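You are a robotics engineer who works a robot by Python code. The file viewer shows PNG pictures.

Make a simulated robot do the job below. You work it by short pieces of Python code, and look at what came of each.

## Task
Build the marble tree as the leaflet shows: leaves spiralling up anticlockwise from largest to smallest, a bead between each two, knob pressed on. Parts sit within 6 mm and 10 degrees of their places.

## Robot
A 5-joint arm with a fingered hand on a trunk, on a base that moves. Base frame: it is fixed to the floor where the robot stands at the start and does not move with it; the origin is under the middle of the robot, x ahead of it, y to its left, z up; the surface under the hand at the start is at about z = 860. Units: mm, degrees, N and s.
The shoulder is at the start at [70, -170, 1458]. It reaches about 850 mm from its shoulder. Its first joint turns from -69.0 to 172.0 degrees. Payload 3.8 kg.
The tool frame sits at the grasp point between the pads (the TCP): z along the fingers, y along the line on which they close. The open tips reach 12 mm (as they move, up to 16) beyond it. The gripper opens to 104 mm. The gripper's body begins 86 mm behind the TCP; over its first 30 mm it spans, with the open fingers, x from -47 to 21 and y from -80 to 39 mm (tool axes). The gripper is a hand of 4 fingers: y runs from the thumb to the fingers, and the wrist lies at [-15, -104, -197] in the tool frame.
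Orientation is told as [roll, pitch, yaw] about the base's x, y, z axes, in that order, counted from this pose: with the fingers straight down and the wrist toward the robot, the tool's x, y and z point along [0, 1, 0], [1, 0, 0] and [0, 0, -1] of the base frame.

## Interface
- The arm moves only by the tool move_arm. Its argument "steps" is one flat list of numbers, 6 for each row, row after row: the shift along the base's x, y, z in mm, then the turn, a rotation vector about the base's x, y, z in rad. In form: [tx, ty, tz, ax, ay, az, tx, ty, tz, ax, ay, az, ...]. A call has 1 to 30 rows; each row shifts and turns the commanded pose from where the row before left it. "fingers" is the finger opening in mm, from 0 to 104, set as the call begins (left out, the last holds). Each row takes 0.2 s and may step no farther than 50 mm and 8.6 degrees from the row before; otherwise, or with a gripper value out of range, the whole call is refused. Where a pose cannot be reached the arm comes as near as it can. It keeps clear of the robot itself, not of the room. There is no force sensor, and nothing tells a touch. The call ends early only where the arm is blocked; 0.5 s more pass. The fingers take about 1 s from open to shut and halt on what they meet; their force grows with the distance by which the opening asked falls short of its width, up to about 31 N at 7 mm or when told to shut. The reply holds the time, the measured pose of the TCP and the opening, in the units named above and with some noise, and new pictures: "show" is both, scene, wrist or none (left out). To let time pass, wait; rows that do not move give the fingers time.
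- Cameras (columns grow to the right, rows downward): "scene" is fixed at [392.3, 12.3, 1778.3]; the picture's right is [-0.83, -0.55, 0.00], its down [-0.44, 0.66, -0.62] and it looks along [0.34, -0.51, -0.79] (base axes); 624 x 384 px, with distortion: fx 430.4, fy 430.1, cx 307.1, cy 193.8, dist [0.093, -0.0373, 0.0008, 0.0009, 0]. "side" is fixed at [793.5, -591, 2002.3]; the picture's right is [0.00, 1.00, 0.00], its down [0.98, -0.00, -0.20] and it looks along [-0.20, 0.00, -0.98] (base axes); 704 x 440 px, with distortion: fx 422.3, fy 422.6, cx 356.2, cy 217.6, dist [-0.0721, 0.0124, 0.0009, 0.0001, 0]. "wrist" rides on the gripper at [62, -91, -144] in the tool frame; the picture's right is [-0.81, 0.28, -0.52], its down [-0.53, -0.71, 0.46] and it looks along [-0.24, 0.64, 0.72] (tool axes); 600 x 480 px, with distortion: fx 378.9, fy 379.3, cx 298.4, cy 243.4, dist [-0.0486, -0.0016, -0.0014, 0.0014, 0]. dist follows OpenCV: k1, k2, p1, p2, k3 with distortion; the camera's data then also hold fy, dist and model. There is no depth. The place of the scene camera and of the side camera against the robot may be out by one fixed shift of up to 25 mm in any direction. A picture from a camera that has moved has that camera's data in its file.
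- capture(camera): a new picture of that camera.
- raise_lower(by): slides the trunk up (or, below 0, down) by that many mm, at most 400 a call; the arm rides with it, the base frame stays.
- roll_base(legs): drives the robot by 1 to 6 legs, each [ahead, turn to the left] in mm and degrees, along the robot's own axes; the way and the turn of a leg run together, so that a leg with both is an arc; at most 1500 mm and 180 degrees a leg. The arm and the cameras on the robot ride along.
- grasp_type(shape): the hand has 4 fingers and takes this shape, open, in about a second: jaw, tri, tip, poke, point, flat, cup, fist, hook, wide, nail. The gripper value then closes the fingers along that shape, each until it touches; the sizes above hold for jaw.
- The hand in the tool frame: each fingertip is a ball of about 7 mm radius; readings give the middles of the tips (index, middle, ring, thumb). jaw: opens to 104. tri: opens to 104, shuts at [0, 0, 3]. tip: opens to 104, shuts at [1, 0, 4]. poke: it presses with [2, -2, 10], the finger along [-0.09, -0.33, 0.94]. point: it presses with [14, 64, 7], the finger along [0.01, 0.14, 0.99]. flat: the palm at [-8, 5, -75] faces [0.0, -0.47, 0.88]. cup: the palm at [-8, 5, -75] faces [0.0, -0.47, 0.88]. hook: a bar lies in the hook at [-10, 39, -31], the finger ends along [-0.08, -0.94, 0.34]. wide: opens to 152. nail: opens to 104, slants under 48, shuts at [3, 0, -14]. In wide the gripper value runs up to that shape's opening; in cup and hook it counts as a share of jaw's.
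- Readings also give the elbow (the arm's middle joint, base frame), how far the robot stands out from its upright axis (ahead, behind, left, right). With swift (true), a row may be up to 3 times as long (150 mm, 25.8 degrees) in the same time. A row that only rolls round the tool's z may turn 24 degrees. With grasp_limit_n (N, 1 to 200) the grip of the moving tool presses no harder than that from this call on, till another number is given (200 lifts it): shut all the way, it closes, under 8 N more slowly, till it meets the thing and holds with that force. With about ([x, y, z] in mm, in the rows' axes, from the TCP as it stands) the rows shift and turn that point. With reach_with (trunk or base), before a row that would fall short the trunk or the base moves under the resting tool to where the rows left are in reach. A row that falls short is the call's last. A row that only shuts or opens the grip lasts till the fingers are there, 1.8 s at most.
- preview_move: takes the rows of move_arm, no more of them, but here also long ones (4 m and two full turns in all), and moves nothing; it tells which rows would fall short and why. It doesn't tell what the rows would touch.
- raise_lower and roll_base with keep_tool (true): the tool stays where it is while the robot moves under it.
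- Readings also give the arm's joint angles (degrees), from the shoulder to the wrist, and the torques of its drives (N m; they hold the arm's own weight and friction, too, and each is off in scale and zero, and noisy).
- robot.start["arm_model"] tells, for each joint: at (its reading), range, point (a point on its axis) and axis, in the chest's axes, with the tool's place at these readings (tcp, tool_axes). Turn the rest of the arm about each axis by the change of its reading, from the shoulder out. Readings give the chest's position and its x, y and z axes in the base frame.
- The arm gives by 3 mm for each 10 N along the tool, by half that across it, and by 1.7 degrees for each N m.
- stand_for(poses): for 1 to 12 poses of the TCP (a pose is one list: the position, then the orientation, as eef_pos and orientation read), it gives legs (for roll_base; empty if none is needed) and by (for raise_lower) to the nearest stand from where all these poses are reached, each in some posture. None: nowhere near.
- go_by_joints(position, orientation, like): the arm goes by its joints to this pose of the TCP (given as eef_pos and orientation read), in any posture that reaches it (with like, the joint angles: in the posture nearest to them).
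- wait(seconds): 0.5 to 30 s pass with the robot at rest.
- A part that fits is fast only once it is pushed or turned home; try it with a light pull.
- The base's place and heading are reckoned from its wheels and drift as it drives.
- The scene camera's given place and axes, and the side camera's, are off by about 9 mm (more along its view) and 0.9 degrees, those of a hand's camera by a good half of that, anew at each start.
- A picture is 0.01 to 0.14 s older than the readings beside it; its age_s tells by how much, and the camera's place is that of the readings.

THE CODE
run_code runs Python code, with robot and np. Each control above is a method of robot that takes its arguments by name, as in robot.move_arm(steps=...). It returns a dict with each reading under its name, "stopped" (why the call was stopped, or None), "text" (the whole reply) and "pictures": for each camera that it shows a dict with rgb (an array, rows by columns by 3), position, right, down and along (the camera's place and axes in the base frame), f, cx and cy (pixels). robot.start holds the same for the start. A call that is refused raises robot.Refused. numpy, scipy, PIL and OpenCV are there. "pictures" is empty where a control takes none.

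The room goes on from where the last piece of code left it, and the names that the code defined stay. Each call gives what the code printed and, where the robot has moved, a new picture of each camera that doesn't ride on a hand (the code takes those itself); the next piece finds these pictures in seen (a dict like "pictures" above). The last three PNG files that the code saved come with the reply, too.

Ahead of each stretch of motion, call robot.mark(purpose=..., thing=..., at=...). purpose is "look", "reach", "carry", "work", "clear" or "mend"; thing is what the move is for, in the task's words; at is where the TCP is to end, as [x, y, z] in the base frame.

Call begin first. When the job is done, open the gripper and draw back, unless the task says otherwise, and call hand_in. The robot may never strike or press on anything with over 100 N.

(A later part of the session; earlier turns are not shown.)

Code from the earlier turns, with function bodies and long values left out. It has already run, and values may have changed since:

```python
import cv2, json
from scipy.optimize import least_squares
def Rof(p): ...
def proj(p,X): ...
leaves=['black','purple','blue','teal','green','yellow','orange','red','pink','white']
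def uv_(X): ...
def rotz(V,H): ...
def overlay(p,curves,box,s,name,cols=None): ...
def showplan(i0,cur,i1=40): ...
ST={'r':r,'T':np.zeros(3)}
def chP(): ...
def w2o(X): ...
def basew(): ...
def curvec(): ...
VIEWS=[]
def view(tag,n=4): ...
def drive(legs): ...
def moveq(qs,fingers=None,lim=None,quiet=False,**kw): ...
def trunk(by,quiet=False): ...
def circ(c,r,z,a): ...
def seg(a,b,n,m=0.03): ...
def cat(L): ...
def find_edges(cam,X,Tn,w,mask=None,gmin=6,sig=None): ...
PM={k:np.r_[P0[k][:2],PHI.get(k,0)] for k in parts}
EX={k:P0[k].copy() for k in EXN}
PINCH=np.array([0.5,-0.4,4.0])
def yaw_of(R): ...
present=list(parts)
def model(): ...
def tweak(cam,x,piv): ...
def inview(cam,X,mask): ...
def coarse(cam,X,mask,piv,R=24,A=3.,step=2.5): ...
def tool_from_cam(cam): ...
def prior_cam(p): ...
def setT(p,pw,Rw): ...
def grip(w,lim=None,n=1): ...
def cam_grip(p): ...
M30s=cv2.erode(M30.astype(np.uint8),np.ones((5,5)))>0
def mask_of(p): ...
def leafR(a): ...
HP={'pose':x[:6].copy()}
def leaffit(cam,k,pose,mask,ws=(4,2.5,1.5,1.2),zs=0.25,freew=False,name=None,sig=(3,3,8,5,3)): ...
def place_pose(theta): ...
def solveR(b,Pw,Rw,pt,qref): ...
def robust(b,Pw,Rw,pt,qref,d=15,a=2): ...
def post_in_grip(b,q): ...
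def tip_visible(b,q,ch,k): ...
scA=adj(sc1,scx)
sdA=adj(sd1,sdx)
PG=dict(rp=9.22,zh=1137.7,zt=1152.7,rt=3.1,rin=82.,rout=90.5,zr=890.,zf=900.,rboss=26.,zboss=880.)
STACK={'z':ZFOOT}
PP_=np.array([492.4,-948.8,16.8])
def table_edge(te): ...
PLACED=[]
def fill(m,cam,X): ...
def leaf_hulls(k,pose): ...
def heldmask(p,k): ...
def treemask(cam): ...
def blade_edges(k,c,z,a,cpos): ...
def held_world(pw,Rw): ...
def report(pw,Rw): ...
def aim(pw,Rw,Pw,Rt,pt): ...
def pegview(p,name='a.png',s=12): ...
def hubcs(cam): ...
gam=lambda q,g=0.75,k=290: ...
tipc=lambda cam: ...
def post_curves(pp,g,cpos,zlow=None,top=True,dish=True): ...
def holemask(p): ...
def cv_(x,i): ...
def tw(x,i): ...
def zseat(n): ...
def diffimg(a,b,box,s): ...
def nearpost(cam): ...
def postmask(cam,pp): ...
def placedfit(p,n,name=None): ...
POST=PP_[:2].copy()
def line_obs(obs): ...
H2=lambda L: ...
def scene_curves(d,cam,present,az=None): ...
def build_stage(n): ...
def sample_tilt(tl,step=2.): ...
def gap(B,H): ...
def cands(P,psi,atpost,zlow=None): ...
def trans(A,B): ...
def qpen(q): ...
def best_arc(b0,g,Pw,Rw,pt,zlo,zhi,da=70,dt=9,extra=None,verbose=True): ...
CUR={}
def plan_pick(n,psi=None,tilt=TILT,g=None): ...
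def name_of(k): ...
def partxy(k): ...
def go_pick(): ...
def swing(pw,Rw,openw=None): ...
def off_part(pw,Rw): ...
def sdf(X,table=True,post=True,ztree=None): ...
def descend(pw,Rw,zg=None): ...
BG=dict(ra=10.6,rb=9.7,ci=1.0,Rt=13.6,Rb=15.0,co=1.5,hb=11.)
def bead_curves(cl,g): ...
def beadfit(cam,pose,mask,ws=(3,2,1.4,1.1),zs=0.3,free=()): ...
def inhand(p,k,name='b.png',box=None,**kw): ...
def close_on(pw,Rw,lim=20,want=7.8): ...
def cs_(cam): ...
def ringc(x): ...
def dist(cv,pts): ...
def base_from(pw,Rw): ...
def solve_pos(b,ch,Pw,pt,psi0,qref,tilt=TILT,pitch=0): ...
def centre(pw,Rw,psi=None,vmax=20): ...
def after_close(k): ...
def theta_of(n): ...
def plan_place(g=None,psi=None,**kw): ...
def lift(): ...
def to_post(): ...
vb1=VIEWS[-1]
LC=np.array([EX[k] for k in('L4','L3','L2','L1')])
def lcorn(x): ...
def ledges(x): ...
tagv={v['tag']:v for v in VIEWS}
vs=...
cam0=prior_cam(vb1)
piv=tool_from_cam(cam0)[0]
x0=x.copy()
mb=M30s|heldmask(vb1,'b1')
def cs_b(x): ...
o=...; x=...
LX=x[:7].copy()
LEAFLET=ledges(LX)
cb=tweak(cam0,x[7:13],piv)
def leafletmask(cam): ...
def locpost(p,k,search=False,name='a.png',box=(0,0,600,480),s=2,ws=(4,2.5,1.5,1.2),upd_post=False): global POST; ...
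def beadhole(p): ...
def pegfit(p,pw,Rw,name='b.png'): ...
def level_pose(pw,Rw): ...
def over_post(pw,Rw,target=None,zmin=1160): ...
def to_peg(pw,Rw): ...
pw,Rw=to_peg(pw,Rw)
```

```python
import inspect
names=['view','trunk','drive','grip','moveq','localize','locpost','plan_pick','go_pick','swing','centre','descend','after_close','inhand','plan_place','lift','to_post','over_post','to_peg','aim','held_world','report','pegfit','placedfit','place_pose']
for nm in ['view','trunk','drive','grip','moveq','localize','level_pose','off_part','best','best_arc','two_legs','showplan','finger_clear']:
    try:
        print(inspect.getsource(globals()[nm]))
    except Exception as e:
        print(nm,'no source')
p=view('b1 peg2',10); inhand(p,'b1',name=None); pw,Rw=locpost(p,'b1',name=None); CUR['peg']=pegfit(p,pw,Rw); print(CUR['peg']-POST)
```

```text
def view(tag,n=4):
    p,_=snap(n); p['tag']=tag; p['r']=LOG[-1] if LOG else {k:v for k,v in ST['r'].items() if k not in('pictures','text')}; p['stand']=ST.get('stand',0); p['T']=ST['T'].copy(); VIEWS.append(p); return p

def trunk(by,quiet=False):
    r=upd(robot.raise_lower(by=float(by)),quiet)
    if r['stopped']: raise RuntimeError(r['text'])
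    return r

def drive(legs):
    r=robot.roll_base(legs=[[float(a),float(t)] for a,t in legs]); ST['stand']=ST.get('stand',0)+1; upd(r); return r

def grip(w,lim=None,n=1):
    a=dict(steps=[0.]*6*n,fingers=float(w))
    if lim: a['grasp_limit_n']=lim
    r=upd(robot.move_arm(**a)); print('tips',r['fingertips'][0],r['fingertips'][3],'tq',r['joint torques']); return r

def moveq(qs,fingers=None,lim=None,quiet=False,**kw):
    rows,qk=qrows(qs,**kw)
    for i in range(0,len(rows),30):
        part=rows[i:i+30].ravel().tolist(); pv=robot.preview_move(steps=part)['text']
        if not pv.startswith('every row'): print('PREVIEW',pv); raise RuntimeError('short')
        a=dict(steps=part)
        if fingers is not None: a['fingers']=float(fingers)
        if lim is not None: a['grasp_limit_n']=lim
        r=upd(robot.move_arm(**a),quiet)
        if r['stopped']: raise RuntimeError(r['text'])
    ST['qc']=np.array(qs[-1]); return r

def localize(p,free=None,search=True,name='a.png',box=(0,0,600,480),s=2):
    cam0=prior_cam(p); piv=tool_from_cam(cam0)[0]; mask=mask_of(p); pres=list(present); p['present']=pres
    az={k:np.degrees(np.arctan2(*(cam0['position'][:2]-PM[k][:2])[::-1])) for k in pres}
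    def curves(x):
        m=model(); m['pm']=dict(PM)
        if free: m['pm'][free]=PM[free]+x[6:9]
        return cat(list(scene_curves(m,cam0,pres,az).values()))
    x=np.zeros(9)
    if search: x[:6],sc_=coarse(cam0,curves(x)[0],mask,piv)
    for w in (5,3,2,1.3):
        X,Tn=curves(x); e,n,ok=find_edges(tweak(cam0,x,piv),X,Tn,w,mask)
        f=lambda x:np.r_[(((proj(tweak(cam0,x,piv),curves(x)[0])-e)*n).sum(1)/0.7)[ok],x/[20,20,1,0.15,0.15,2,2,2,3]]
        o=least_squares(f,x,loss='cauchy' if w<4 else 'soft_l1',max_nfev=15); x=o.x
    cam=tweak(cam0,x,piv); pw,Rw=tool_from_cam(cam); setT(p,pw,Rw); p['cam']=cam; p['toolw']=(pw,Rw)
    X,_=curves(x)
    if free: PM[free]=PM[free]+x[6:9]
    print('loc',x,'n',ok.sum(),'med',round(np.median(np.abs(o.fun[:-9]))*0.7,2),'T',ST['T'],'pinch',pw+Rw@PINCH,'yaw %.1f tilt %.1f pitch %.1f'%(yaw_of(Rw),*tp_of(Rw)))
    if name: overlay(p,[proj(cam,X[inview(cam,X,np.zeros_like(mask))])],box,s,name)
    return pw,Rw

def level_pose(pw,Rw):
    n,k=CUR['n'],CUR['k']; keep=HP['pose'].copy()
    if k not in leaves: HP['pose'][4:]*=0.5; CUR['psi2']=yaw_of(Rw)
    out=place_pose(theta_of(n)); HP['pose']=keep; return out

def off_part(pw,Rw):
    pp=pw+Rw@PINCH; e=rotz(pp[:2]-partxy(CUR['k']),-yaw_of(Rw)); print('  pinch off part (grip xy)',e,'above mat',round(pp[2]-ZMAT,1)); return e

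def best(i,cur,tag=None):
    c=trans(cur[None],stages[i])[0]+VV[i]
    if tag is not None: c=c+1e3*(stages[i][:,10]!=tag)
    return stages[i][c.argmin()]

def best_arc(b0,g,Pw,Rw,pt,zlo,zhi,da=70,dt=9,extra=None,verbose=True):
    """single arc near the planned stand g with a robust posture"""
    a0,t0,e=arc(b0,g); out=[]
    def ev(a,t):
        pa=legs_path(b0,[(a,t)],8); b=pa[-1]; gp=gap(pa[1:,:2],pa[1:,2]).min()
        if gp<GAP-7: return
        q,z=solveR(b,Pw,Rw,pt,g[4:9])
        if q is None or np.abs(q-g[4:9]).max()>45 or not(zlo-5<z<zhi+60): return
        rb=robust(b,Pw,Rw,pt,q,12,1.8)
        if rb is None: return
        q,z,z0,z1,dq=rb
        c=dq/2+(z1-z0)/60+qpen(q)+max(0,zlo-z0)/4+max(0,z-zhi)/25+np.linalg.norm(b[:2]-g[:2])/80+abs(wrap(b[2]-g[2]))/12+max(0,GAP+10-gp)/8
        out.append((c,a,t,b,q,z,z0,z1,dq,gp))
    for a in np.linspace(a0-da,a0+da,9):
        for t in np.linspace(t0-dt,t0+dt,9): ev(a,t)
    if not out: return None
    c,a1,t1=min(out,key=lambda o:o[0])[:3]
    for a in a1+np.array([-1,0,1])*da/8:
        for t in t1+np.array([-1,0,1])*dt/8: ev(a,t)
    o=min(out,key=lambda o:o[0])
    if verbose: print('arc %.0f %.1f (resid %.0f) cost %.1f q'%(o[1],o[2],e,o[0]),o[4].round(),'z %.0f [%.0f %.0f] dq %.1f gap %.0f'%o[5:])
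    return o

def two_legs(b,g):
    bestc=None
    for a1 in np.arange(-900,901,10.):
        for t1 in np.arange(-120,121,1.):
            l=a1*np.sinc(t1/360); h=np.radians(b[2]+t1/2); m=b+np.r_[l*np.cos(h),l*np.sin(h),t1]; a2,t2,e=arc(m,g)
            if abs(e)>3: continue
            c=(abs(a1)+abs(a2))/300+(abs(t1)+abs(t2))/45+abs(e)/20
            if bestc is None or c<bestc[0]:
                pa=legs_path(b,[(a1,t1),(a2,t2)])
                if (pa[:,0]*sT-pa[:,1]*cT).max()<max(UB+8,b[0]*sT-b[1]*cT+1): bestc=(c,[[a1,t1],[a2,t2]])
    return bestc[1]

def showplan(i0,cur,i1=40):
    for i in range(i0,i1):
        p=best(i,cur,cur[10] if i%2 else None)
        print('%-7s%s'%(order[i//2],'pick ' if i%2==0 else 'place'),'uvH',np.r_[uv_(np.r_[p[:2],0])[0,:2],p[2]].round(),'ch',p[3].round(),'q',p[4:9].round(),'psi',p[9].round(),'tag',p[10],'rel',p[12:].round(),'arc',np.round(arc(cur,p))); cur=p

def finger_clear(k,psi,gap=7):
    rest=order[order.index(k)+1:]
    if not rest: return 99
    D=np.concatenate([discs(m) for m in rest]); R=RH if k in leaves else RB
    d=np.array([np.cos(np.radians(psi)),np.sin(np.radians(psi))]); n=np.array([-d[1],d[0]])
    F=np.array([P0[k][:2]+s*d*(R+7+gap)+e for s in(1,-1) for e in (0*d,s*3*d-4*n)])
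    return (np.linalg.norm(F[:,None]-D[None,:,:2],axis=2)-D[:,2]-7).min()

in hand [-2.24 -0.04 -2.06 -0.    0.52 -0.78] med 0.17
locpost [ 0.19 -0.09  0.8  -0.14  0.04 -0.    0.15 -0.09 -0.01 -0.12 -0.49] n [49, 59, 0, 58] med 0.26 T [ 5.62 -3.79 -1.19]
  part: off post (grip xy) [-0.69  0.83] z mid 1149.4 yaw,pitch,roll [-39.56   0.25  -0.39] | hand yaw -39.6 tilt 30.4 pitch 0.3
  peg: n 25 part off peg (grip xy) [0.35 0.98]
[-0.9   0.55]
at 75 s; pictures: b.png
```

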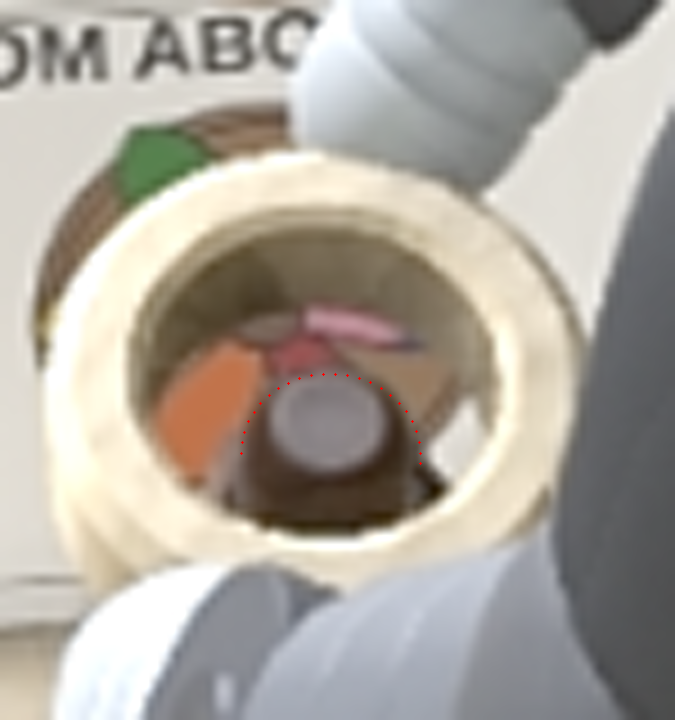

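```python
c,R=held_world(pw,Rw)
trunk(1131-c[2]); p=view('b1 hex',10); inhand(p,'b1',name='b.png'); pw,Rw=locpost(p,'b1',name=None); print(ST['r']['joint torques'],ST['r']['fingertips'])
```

```text
t 75.7 stopped None tcp [506.9, -936.8, 1137.1] [30.5, -0.3, -38.4] w 26.7 q [-44.  104.   80.3   7.1 150.5] chest [8.0, -378.9, 1437.5] H -1.19
in hand [-2.54  0.77 -0.2  -0.   -1.92 -1.28] med 0.16
locpost [-0.13 -0.46  0.3  -0.08  0.03 -0.01 -0.63  0.3  -0.04  0.13 -1.  ] n [44, 59, 0, 56] med 0.23 T [ 6.24 -4.49 -1.19]
  part: off post (grip xy) [-0.26  1.09] z mid 1133.9 yaw,pitch,roll [-39.6   -2.23  -0.92] | hand yaw -39.6 tilt 30.4 pitch 0.3
[7.56, 11.72, 0.99, -1.27, 0.22, 0.02, 0.25] [[0.1, 17.5, 4.0], [-7.4, -2.8, -52.2], [-24.8, -6.0, -61.8], [-0.9, -22.8, 2.6]]
at 76 s; pictures: scene, side, b.png
```

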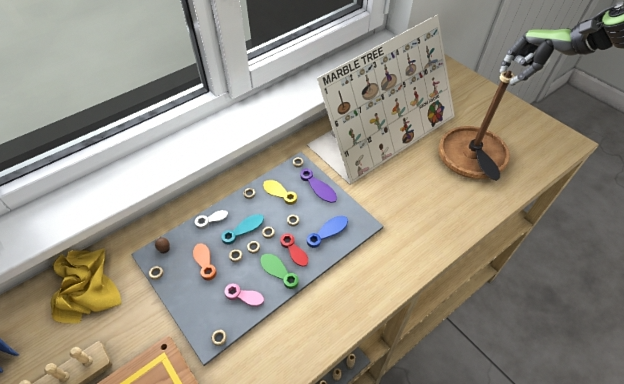

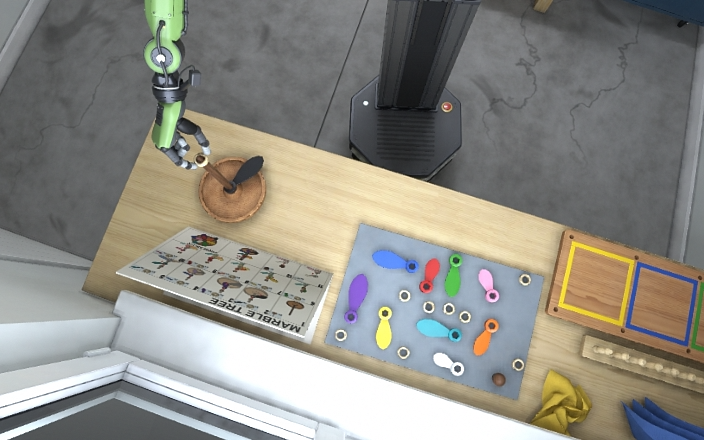

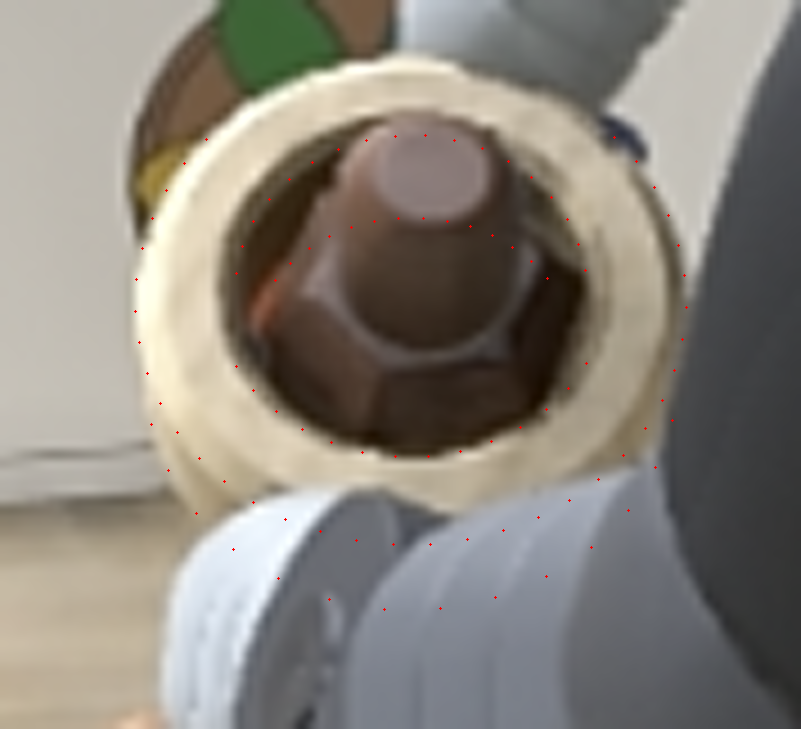

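```python
for v in VIEWS[-4:]: print(v['tag'],v['r']['fingertips'][0],v['r']['fingertips'][3],v['r']['joint torques'])
for i in range(3): inhand(p,'b1',name='b.png',box=(240,240,360,360))
pa=VIEWS[-2]
im=np.hstack([pa['rgb'][240:360,240:360],p['rgb'][240:360,240:360]])
from PIL import Image
Image.fromarray(np.clip(im,0,255).astype(np.uint8)).resize((1440,720),Image.BICUBIC).save('c.png')
```

```text
b1 over [0.1, 17.5, 4.0] [1.1, -22.5, 3.3] [8.73, 11.0, 1.06, -1.52, 0.24, 0.02, 0.18]
b1 peg [0.1, 17.5, 4.0] [-0.9, -22.8, 2.6] [7.8, 11.02, 0.97, -1.32, 0.24, -0.14, 0.2]
b1 peg2 [0.1, 17.5, 4.0] [-0.9, -22.8, 2.6] [7.8, 11.02, 0.97, -1.32, 0.24, -0.14, 0.2]
b1 hex [0.1, 17.5, 4.0] [-0.9, -22.8, 2.6] [7.56, 11.72, 0.99, -1.27, 0.22, 0.02, 0.25]
in hand [-2.43  0.84 -0.2  -0.   -2.64 -0.98] med 0.2
in hand [-2.4   0.85 -0.21 -0.   -2.78 -1.  ] med 0.21
in hand [-2.41  0.84 -0.21 -0.   -2.69 -0.96] med 0.21
at 76 s; pictures: b.png, c.png
```

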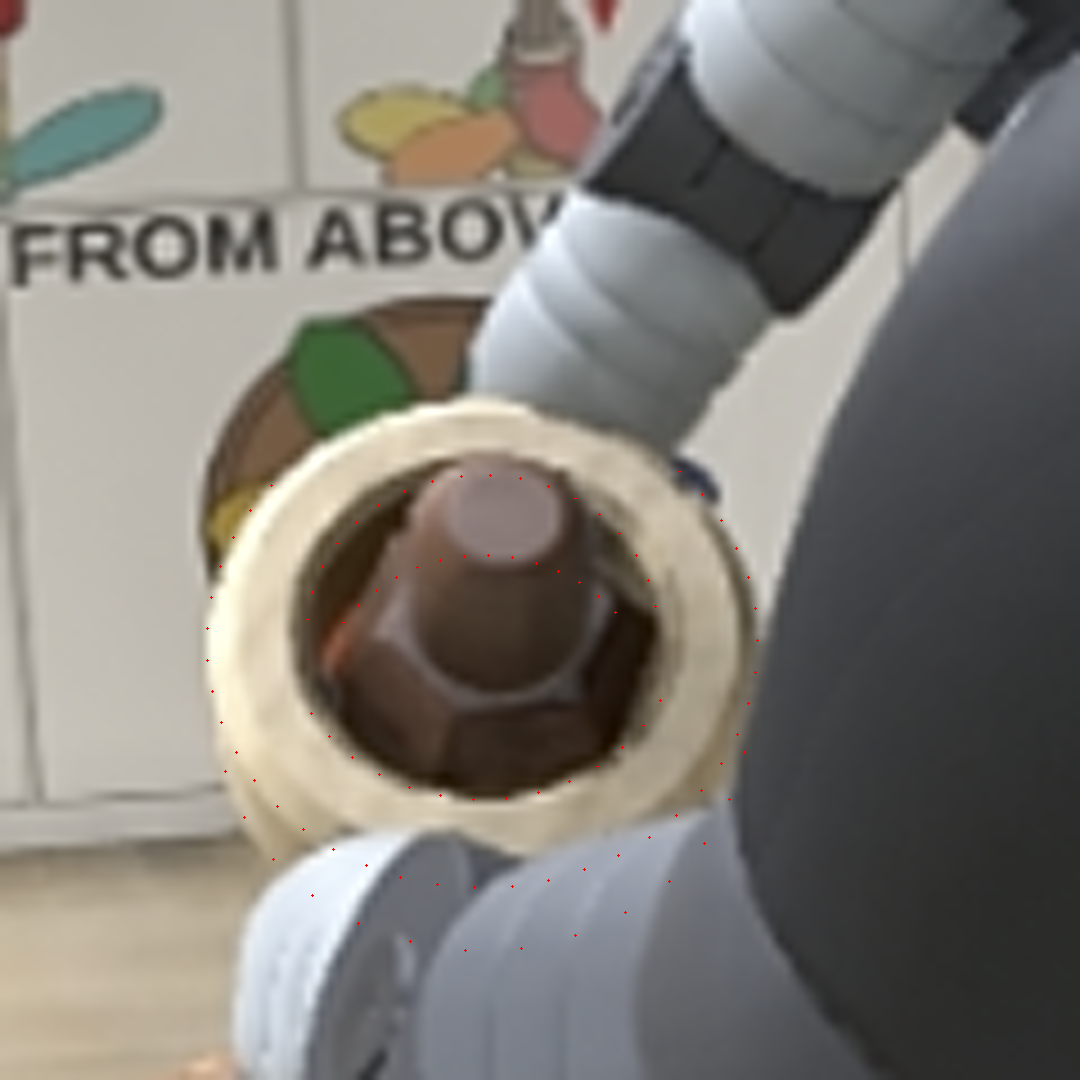

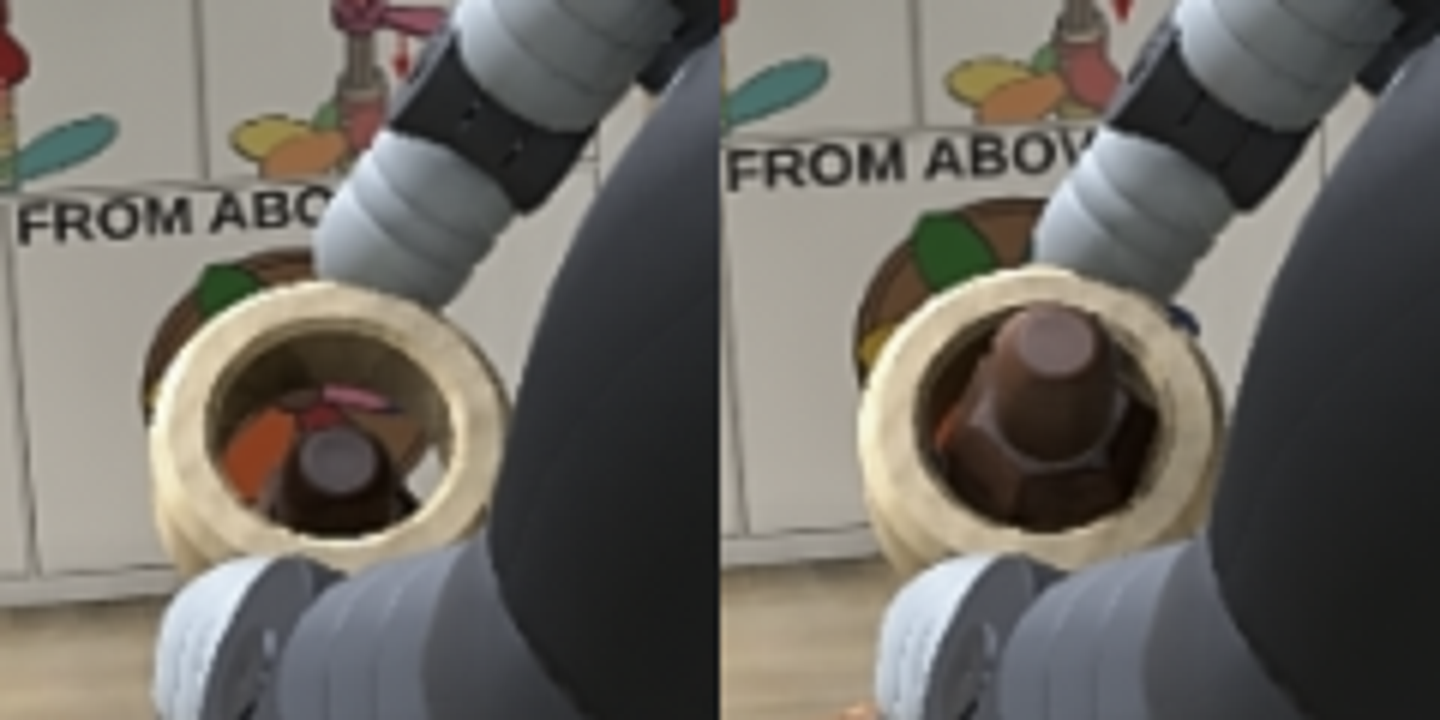

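```python
print(PG,BG,PP_)
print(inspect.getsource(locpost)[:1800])
cam=p['cam']
def hexpts(r,z,c=None):
    c=POST if c is None else c
    a=np.radians(PP_[2]+np.arange(7)*60); V=np.c_[c[0]+r*np.cos(a),c[1]+r*np.sin(a),np.full(7,z)]
    return np.concatenate([np.linspace(V[i],V[i+1],8) for i in range(6)])
overlay(gam(p,.55),[proj(cam,hexpts(5.9,1134)),proj(cam,hexpts(8.66,1129)),proj(cam,circ(POST,PG['rt'],PG['zt'],np.arange(0,360,15))[0])],(262,272,330,340),14,'b.png')
```

```text
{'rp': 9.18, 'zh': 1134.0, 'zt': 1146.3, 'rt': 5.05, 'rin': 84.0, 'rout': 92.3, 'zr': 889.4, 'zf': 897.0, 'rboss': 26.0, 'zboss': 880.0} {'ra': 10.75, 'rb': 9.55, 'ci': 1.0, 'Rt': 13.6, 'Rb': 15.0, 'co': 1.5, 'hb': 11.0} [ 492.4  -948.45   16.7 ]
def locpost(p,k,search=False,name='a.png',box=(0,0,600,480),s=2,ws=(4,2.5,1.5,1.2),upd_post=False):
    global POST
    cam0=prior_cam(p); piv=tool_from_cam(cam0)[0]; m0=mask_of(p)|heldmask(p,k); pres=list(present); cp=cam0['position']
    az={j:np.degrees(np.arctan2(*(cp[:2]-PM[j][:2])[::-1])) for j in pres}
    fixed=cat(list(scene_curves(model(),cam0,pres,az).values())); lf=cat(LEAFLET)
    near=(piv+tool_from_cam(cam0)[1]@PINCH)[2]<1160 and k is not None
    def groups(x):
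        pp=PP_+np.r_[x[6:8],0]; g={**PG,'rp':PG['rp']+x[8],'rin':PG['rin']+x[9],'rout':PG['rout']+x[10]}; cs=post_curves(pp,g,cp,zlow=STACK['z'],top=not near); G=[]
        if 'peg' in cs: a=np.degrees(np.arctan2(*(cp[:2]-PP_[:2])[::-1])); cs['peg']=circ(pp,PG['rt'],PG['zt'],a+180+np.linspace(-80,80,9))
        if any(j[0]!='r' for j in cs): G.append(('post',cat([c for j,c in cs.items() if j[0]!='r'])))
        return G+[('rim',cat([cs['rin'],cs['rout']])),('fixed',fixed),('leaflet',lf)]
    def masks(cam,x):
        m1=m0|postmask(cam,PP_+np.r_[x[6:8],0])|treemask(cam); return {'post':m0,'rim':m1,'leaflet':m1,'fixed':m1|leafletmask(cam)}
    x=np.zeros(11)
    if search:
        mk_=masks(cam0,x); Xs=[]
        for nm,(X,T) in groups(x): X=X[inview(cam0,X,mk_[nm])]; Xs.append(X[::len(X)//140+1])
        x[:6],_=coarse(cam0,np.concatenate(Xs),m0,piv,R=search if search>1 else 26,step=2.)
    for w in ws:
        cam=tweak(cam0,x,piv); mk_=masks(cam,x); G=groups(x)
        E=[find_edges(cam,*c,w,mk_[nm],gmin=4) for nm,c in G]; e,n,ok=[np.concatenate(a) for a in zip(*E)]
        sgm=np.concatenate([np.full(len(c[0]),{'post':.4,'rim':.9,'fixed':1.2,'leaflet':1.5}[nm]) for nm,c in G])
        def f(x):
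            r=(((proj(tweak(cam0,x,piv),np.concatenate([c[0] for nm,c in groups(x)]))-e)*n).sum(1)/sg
at 76 s; pictures: b.png
```

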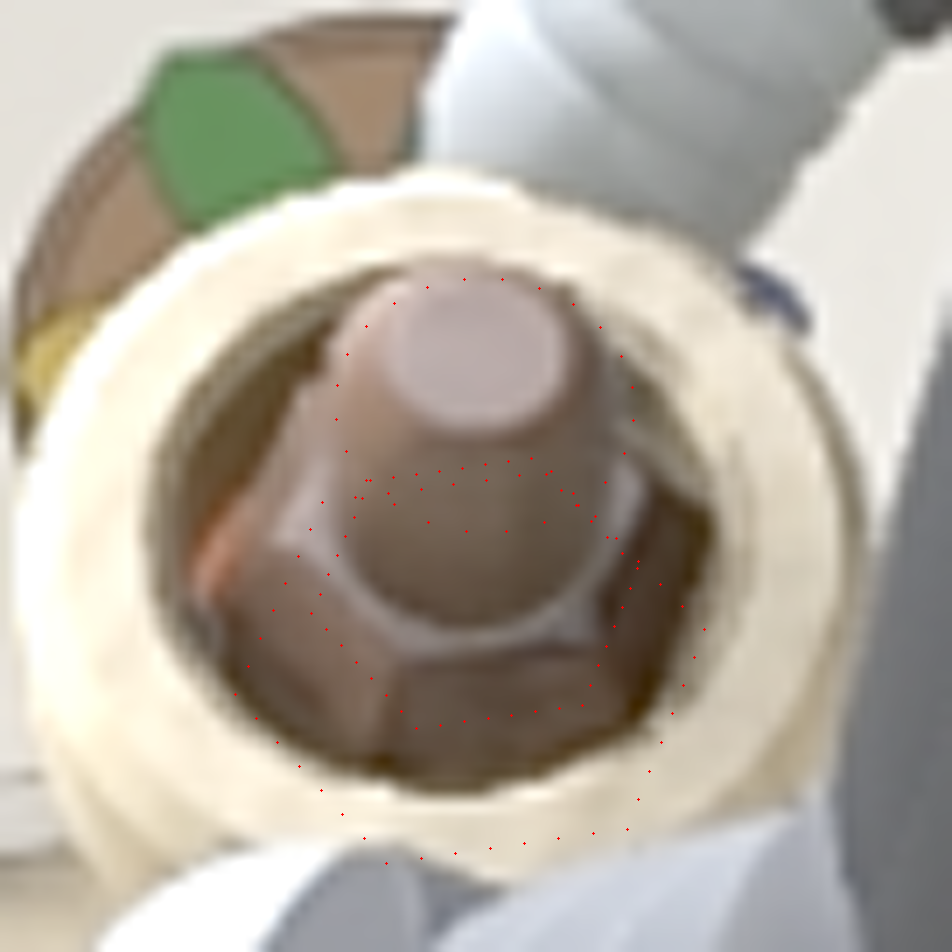

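```python
trunk(-25); p=view('b1 slide',10); inhand(p,'b1',name='b.png',box=(240,240,360,360),zs=1.0); pw,Rw=locpost(p,'b1',name=None); print(ST['r']['joint torques'],ST['r']['fingertips'])
```

```text
t 76.6 stopped None tcp [506.9, -936.9, 1112.2] [30.3, -0.2, -38.5] w 27.2 q [-44.1 104.1  80.4   7.  150.6] chest [8.3, -379.0, 1412.9] H -1.19
in hand [-2.35  0.61 -0.08 -0.   -2.28  0.22] med 0.2
locpost [-0.83  0.23  0.16 -0.13  0.07 -0.01  0.1  -0.1  -0.01 -0.02 -0.52] n [35, 60, 0, 56] med 0.27 T [ 5.5  -4.06 -1.2 ]
  part: off post (grip xy) [-0.78  0.71] z mid 1108.4 yaw,pitch,roll [-39.7   -2.54   0.44] | hand yaw -39.7 tilt 30.2 pitch 0.3
[7.63, 10.65, 1.1, -1.05, 0.23, 0.06, 0.16] [[0.1, 17.5, 4.0], [-7.4, -2.8, -52.2], [-24.8, -6.0, -61.8], [-0.9, -22.8, 2.6]]
at 77 s; pictures: scene, side, b.png
```

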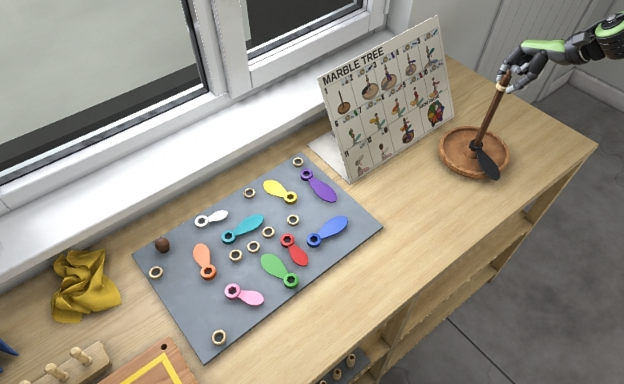

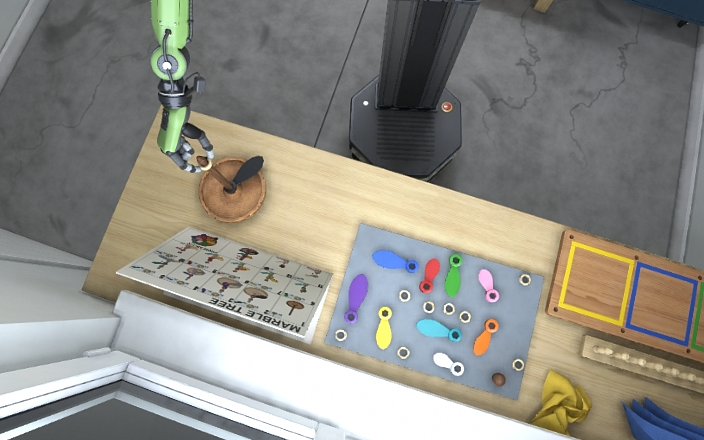

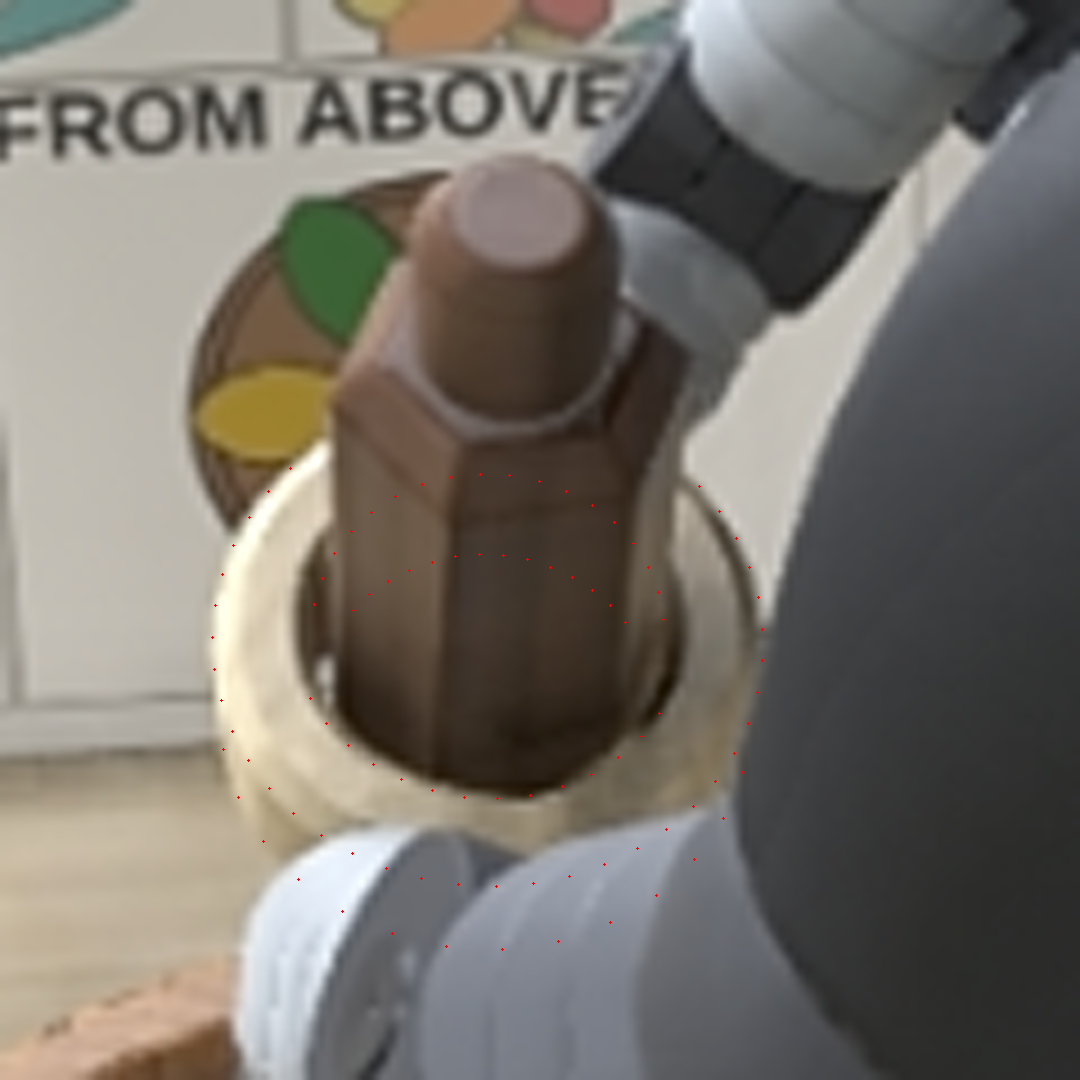

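```python
c,R=held_world(pw,Rw)
trunk(917.8-c[2]); p=view('b1 seat',10); inhand(p,'b1',name='b.png',box=(200,200,400,400),zs=1.0); pw,Rw=locpost(p,'b1',name='a.png'); print(ST['r']['joint torques'],ST['r']['fingertips'])
```

```text
t 79.3 stopped None tcp [508.2, -937.6, 921.1] [30.3, -0.2, -38.5] w 26.4 q [-44.1 104.3  80.3   7.  150.8] chest [8.3, -379.1, 1220.9] H -1.2
in hand [-2.82  0.64  0.55 -0.    0.24 -0.32] med 0.18
locpost [-0.61 -0.06 -0.25 -0.01 -0.02  0.1  -0.08 -0.36 -0.02  0.71 -0.07] n [30, 67, 0, 25] med 0.21 T [ 3.32 -4.62 -1.1 ]
  part: off post (grip xy) [-0.5   1.08] z mid 917.7 yaw,pitch,roll [-39.59  -0.03   0.01] | hand yaw -39.6 tilt 30.3 pitch 0.3
[8.02, 10.88, 1.01, -1.05, 0.23, -0.02, 0.17] [[0.1, 17.5, 4.0], [-7.4, -2.8, -52.2], [-24.8, -6.0, -61.8], [1.1, -23.0, 3.0]]
at 79 s; pictures: scene, side, b.png, a.png
```

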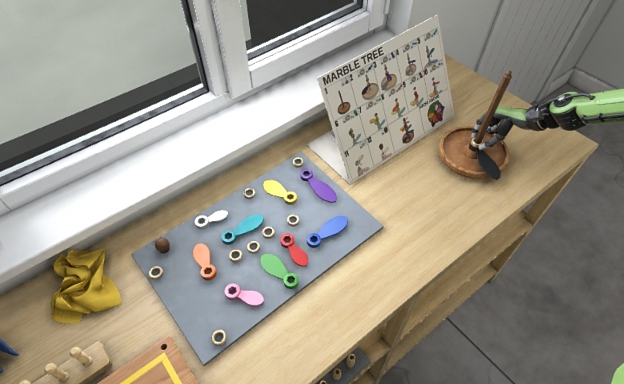

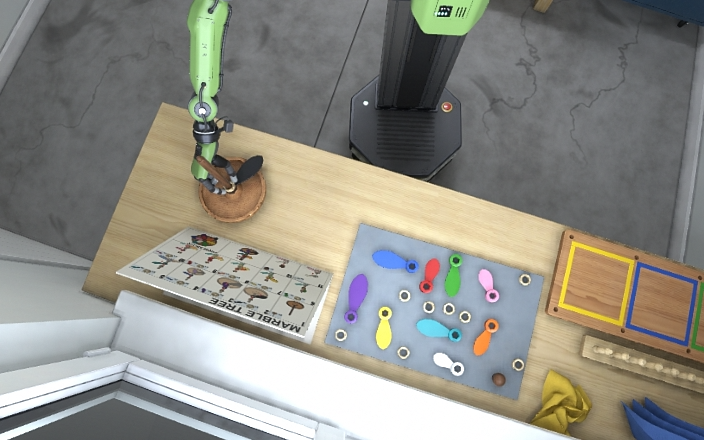

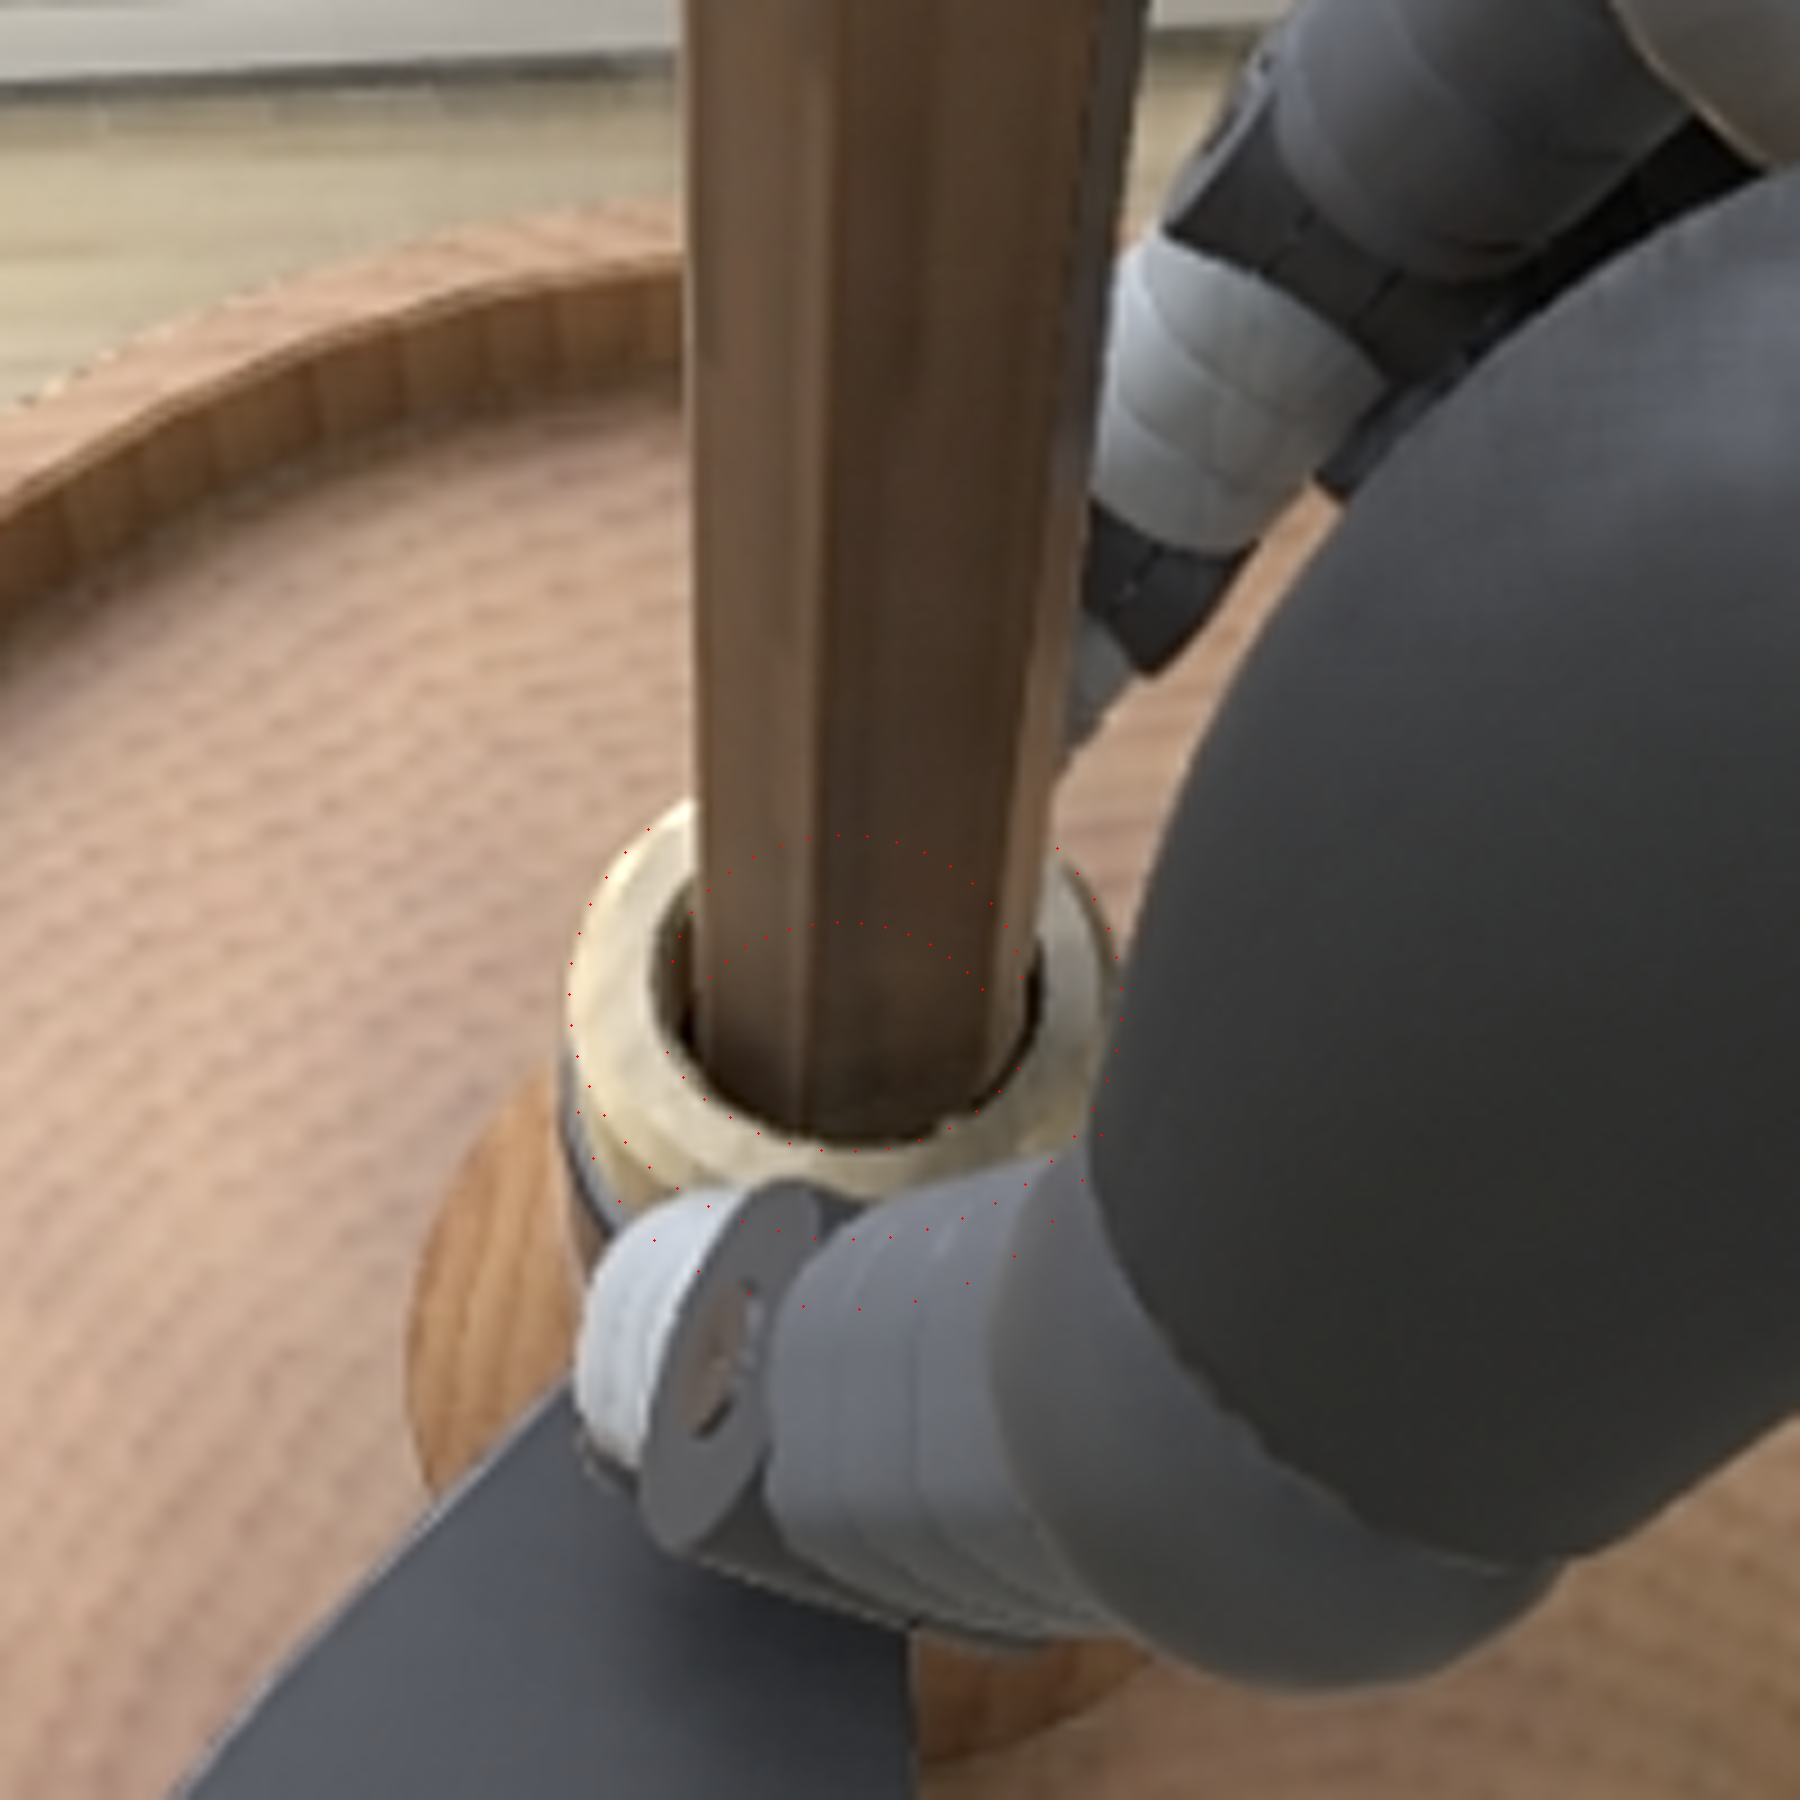

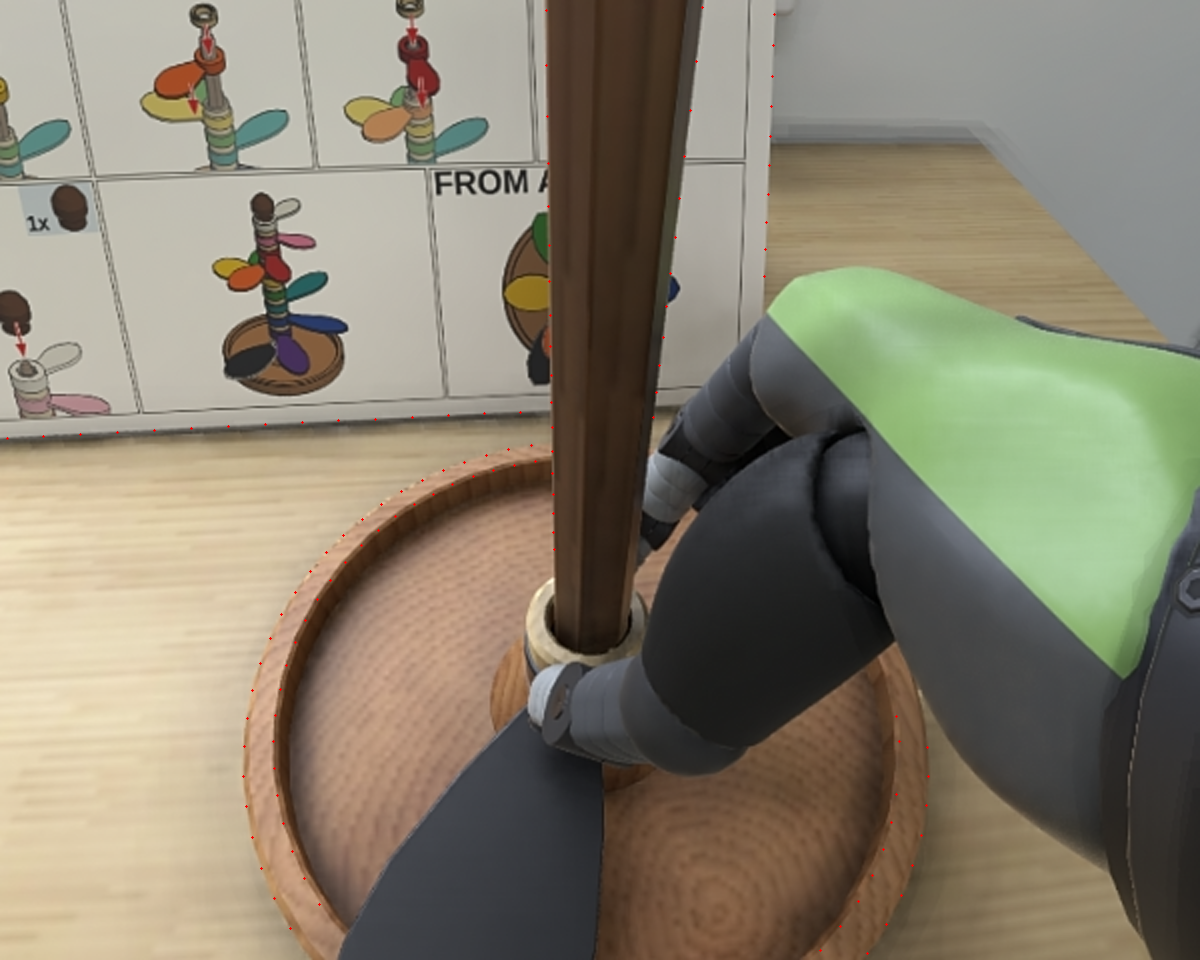

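```python
def release(pw,Rw,w=48,zup=1180,yaw=None):
    n,k=CUR['n'],CUR['k']; pp=pw+Rw@PINCH
    robot.mark(purpose="clear",thing=name_of(k),at=[float(v) for v in np.r_[w2o(pw[:2]),pw[2]+zup-pp[2]]])
    grip(w); PLACED.append((k,zseat(n),theta_of(n) if k in leaves else 0)); STACK['z']=zseat(n)+(14 if k in leaves else 11)
    p=view(k+' released',6)
    if k in leaves: inhand(p,k,name=None); report(pw,Rw)
    trunk(min(zup-pp[2],1486.5-chP()[2])); HP['k']=None
    p=view(k+' left',6); return p
p=release(pw,Rw); pw,Rw=locpost(p,None,name='a.png'); print(pw+Rw@PINCH)
showplan(4,curvec(),14)
```

```text
t 80.7 stopped None tcp [508.1, -937.4, 920.6] [30.3, -0.2, -38.5] w 48.1 q [-44.1 104.2  80.4   7.  150.7] chest [8.4, -379.3, 1220.9] H -1.19
tips [0.3, 30.4, 4.9] [-0.3, -32.6, 2.8] tq [8.44, 11.13, 0.96, -1.6, 0.22, -0.05, 0.21]
t 84.1 stopped None tcp [506.0, -936.6, 1182.6] [30.4, -0.1, -38.5] w 48.1 q [-44.  104.   80.4   7.  150.5] chest [8.0, -379.9, 1483.4] H -1.19
locpost [ 0.67  0.65  1.19 -0.06 -0.02 -0.04  0.11  0.23 -0.16 -0.08 -0.43] n [29, 50, 0, 62] med 0.29 T [ 4.57 -3.84 -1.15]
[ 493.2  -948.86 1180.11]
purple pick  uvH [ 165. -320.   52.] ch 1417.0 q [ 13.  48.  26. -51. 140.] psi -94.0 tag -90.0 rel [ 262. -771. -538.] arc [69. 55.  2.]
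purple place uvH [ 241. -272.  -21.] ch 1231.0 q [-47. 115.  98. -15. 165.] psi -63.0 tag -90.0 rel [ 541. -453. -301.] arc [ 96. -73.  -2.]
b5     pick  uvH [ 200. -298.   47.] ch 1190.0 q [-44. 105.  86.   2. 151.] psi 10.0 tag 0.0 rel [ 514. -519. -311.] arc [-52.  68.  -2.]
b5     place uvH [  45. -446.    7.] ch 1232.0 q [-44. 105.  73.  14. 151.] psi -30.0 tag 0.0 rel [ 512. -576. -288.] arc [-218.  -40.    1.]
blue   pick  uvH [ 161. -364.   32.] ch 1168.0 q [-42. 112. 103.  -8. 152.] psi 4.0 tag -80.0 rel [ 525. -396. -289.] arc [143.  24.  -2.]
blue   place uvH [ 184. -348.    6.] ch 1250.0 q [-47.  95.  48.  66. 114.] psi 7.0 tag -80.0 rel [ 358. -602. -295.] arc [ 28. -26.  -0.]
b6     pick  uvH [ 185. -343.   77.] ch 1283.0 q [-44.  82.  66.  29. 122.] psi 50.0 tag 0.0 rel [ 368. -596. -404.] arc [ 5. 72.  2.]
b6     place uvH [ 125. -426.   -4.] ch 1248.0 q [-42. 110.  88.   8. 149.] psi -30.0 tag 0.0 rel [ 533. -468. -279.] arc [-112.  -82.   -1.]
teal   pick  uvH [ 201. -339.   66.] ch 1295.0 q [-44.  80.  63.   3. 147.] psi -0.0 tag -85.0 rel [ 348. -707. -416.] arc [123.  70.   1.]
teal   place uvH [  86. -711.   45.] ch 1279.0 q [-54.  92.  38.  86.  97.] psi 62.0 tag -85.0 rel [ 263. -610. -299.] arc [-392.  -21.   -0.]
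at 84 s; pictures: scene, side, a.png
```

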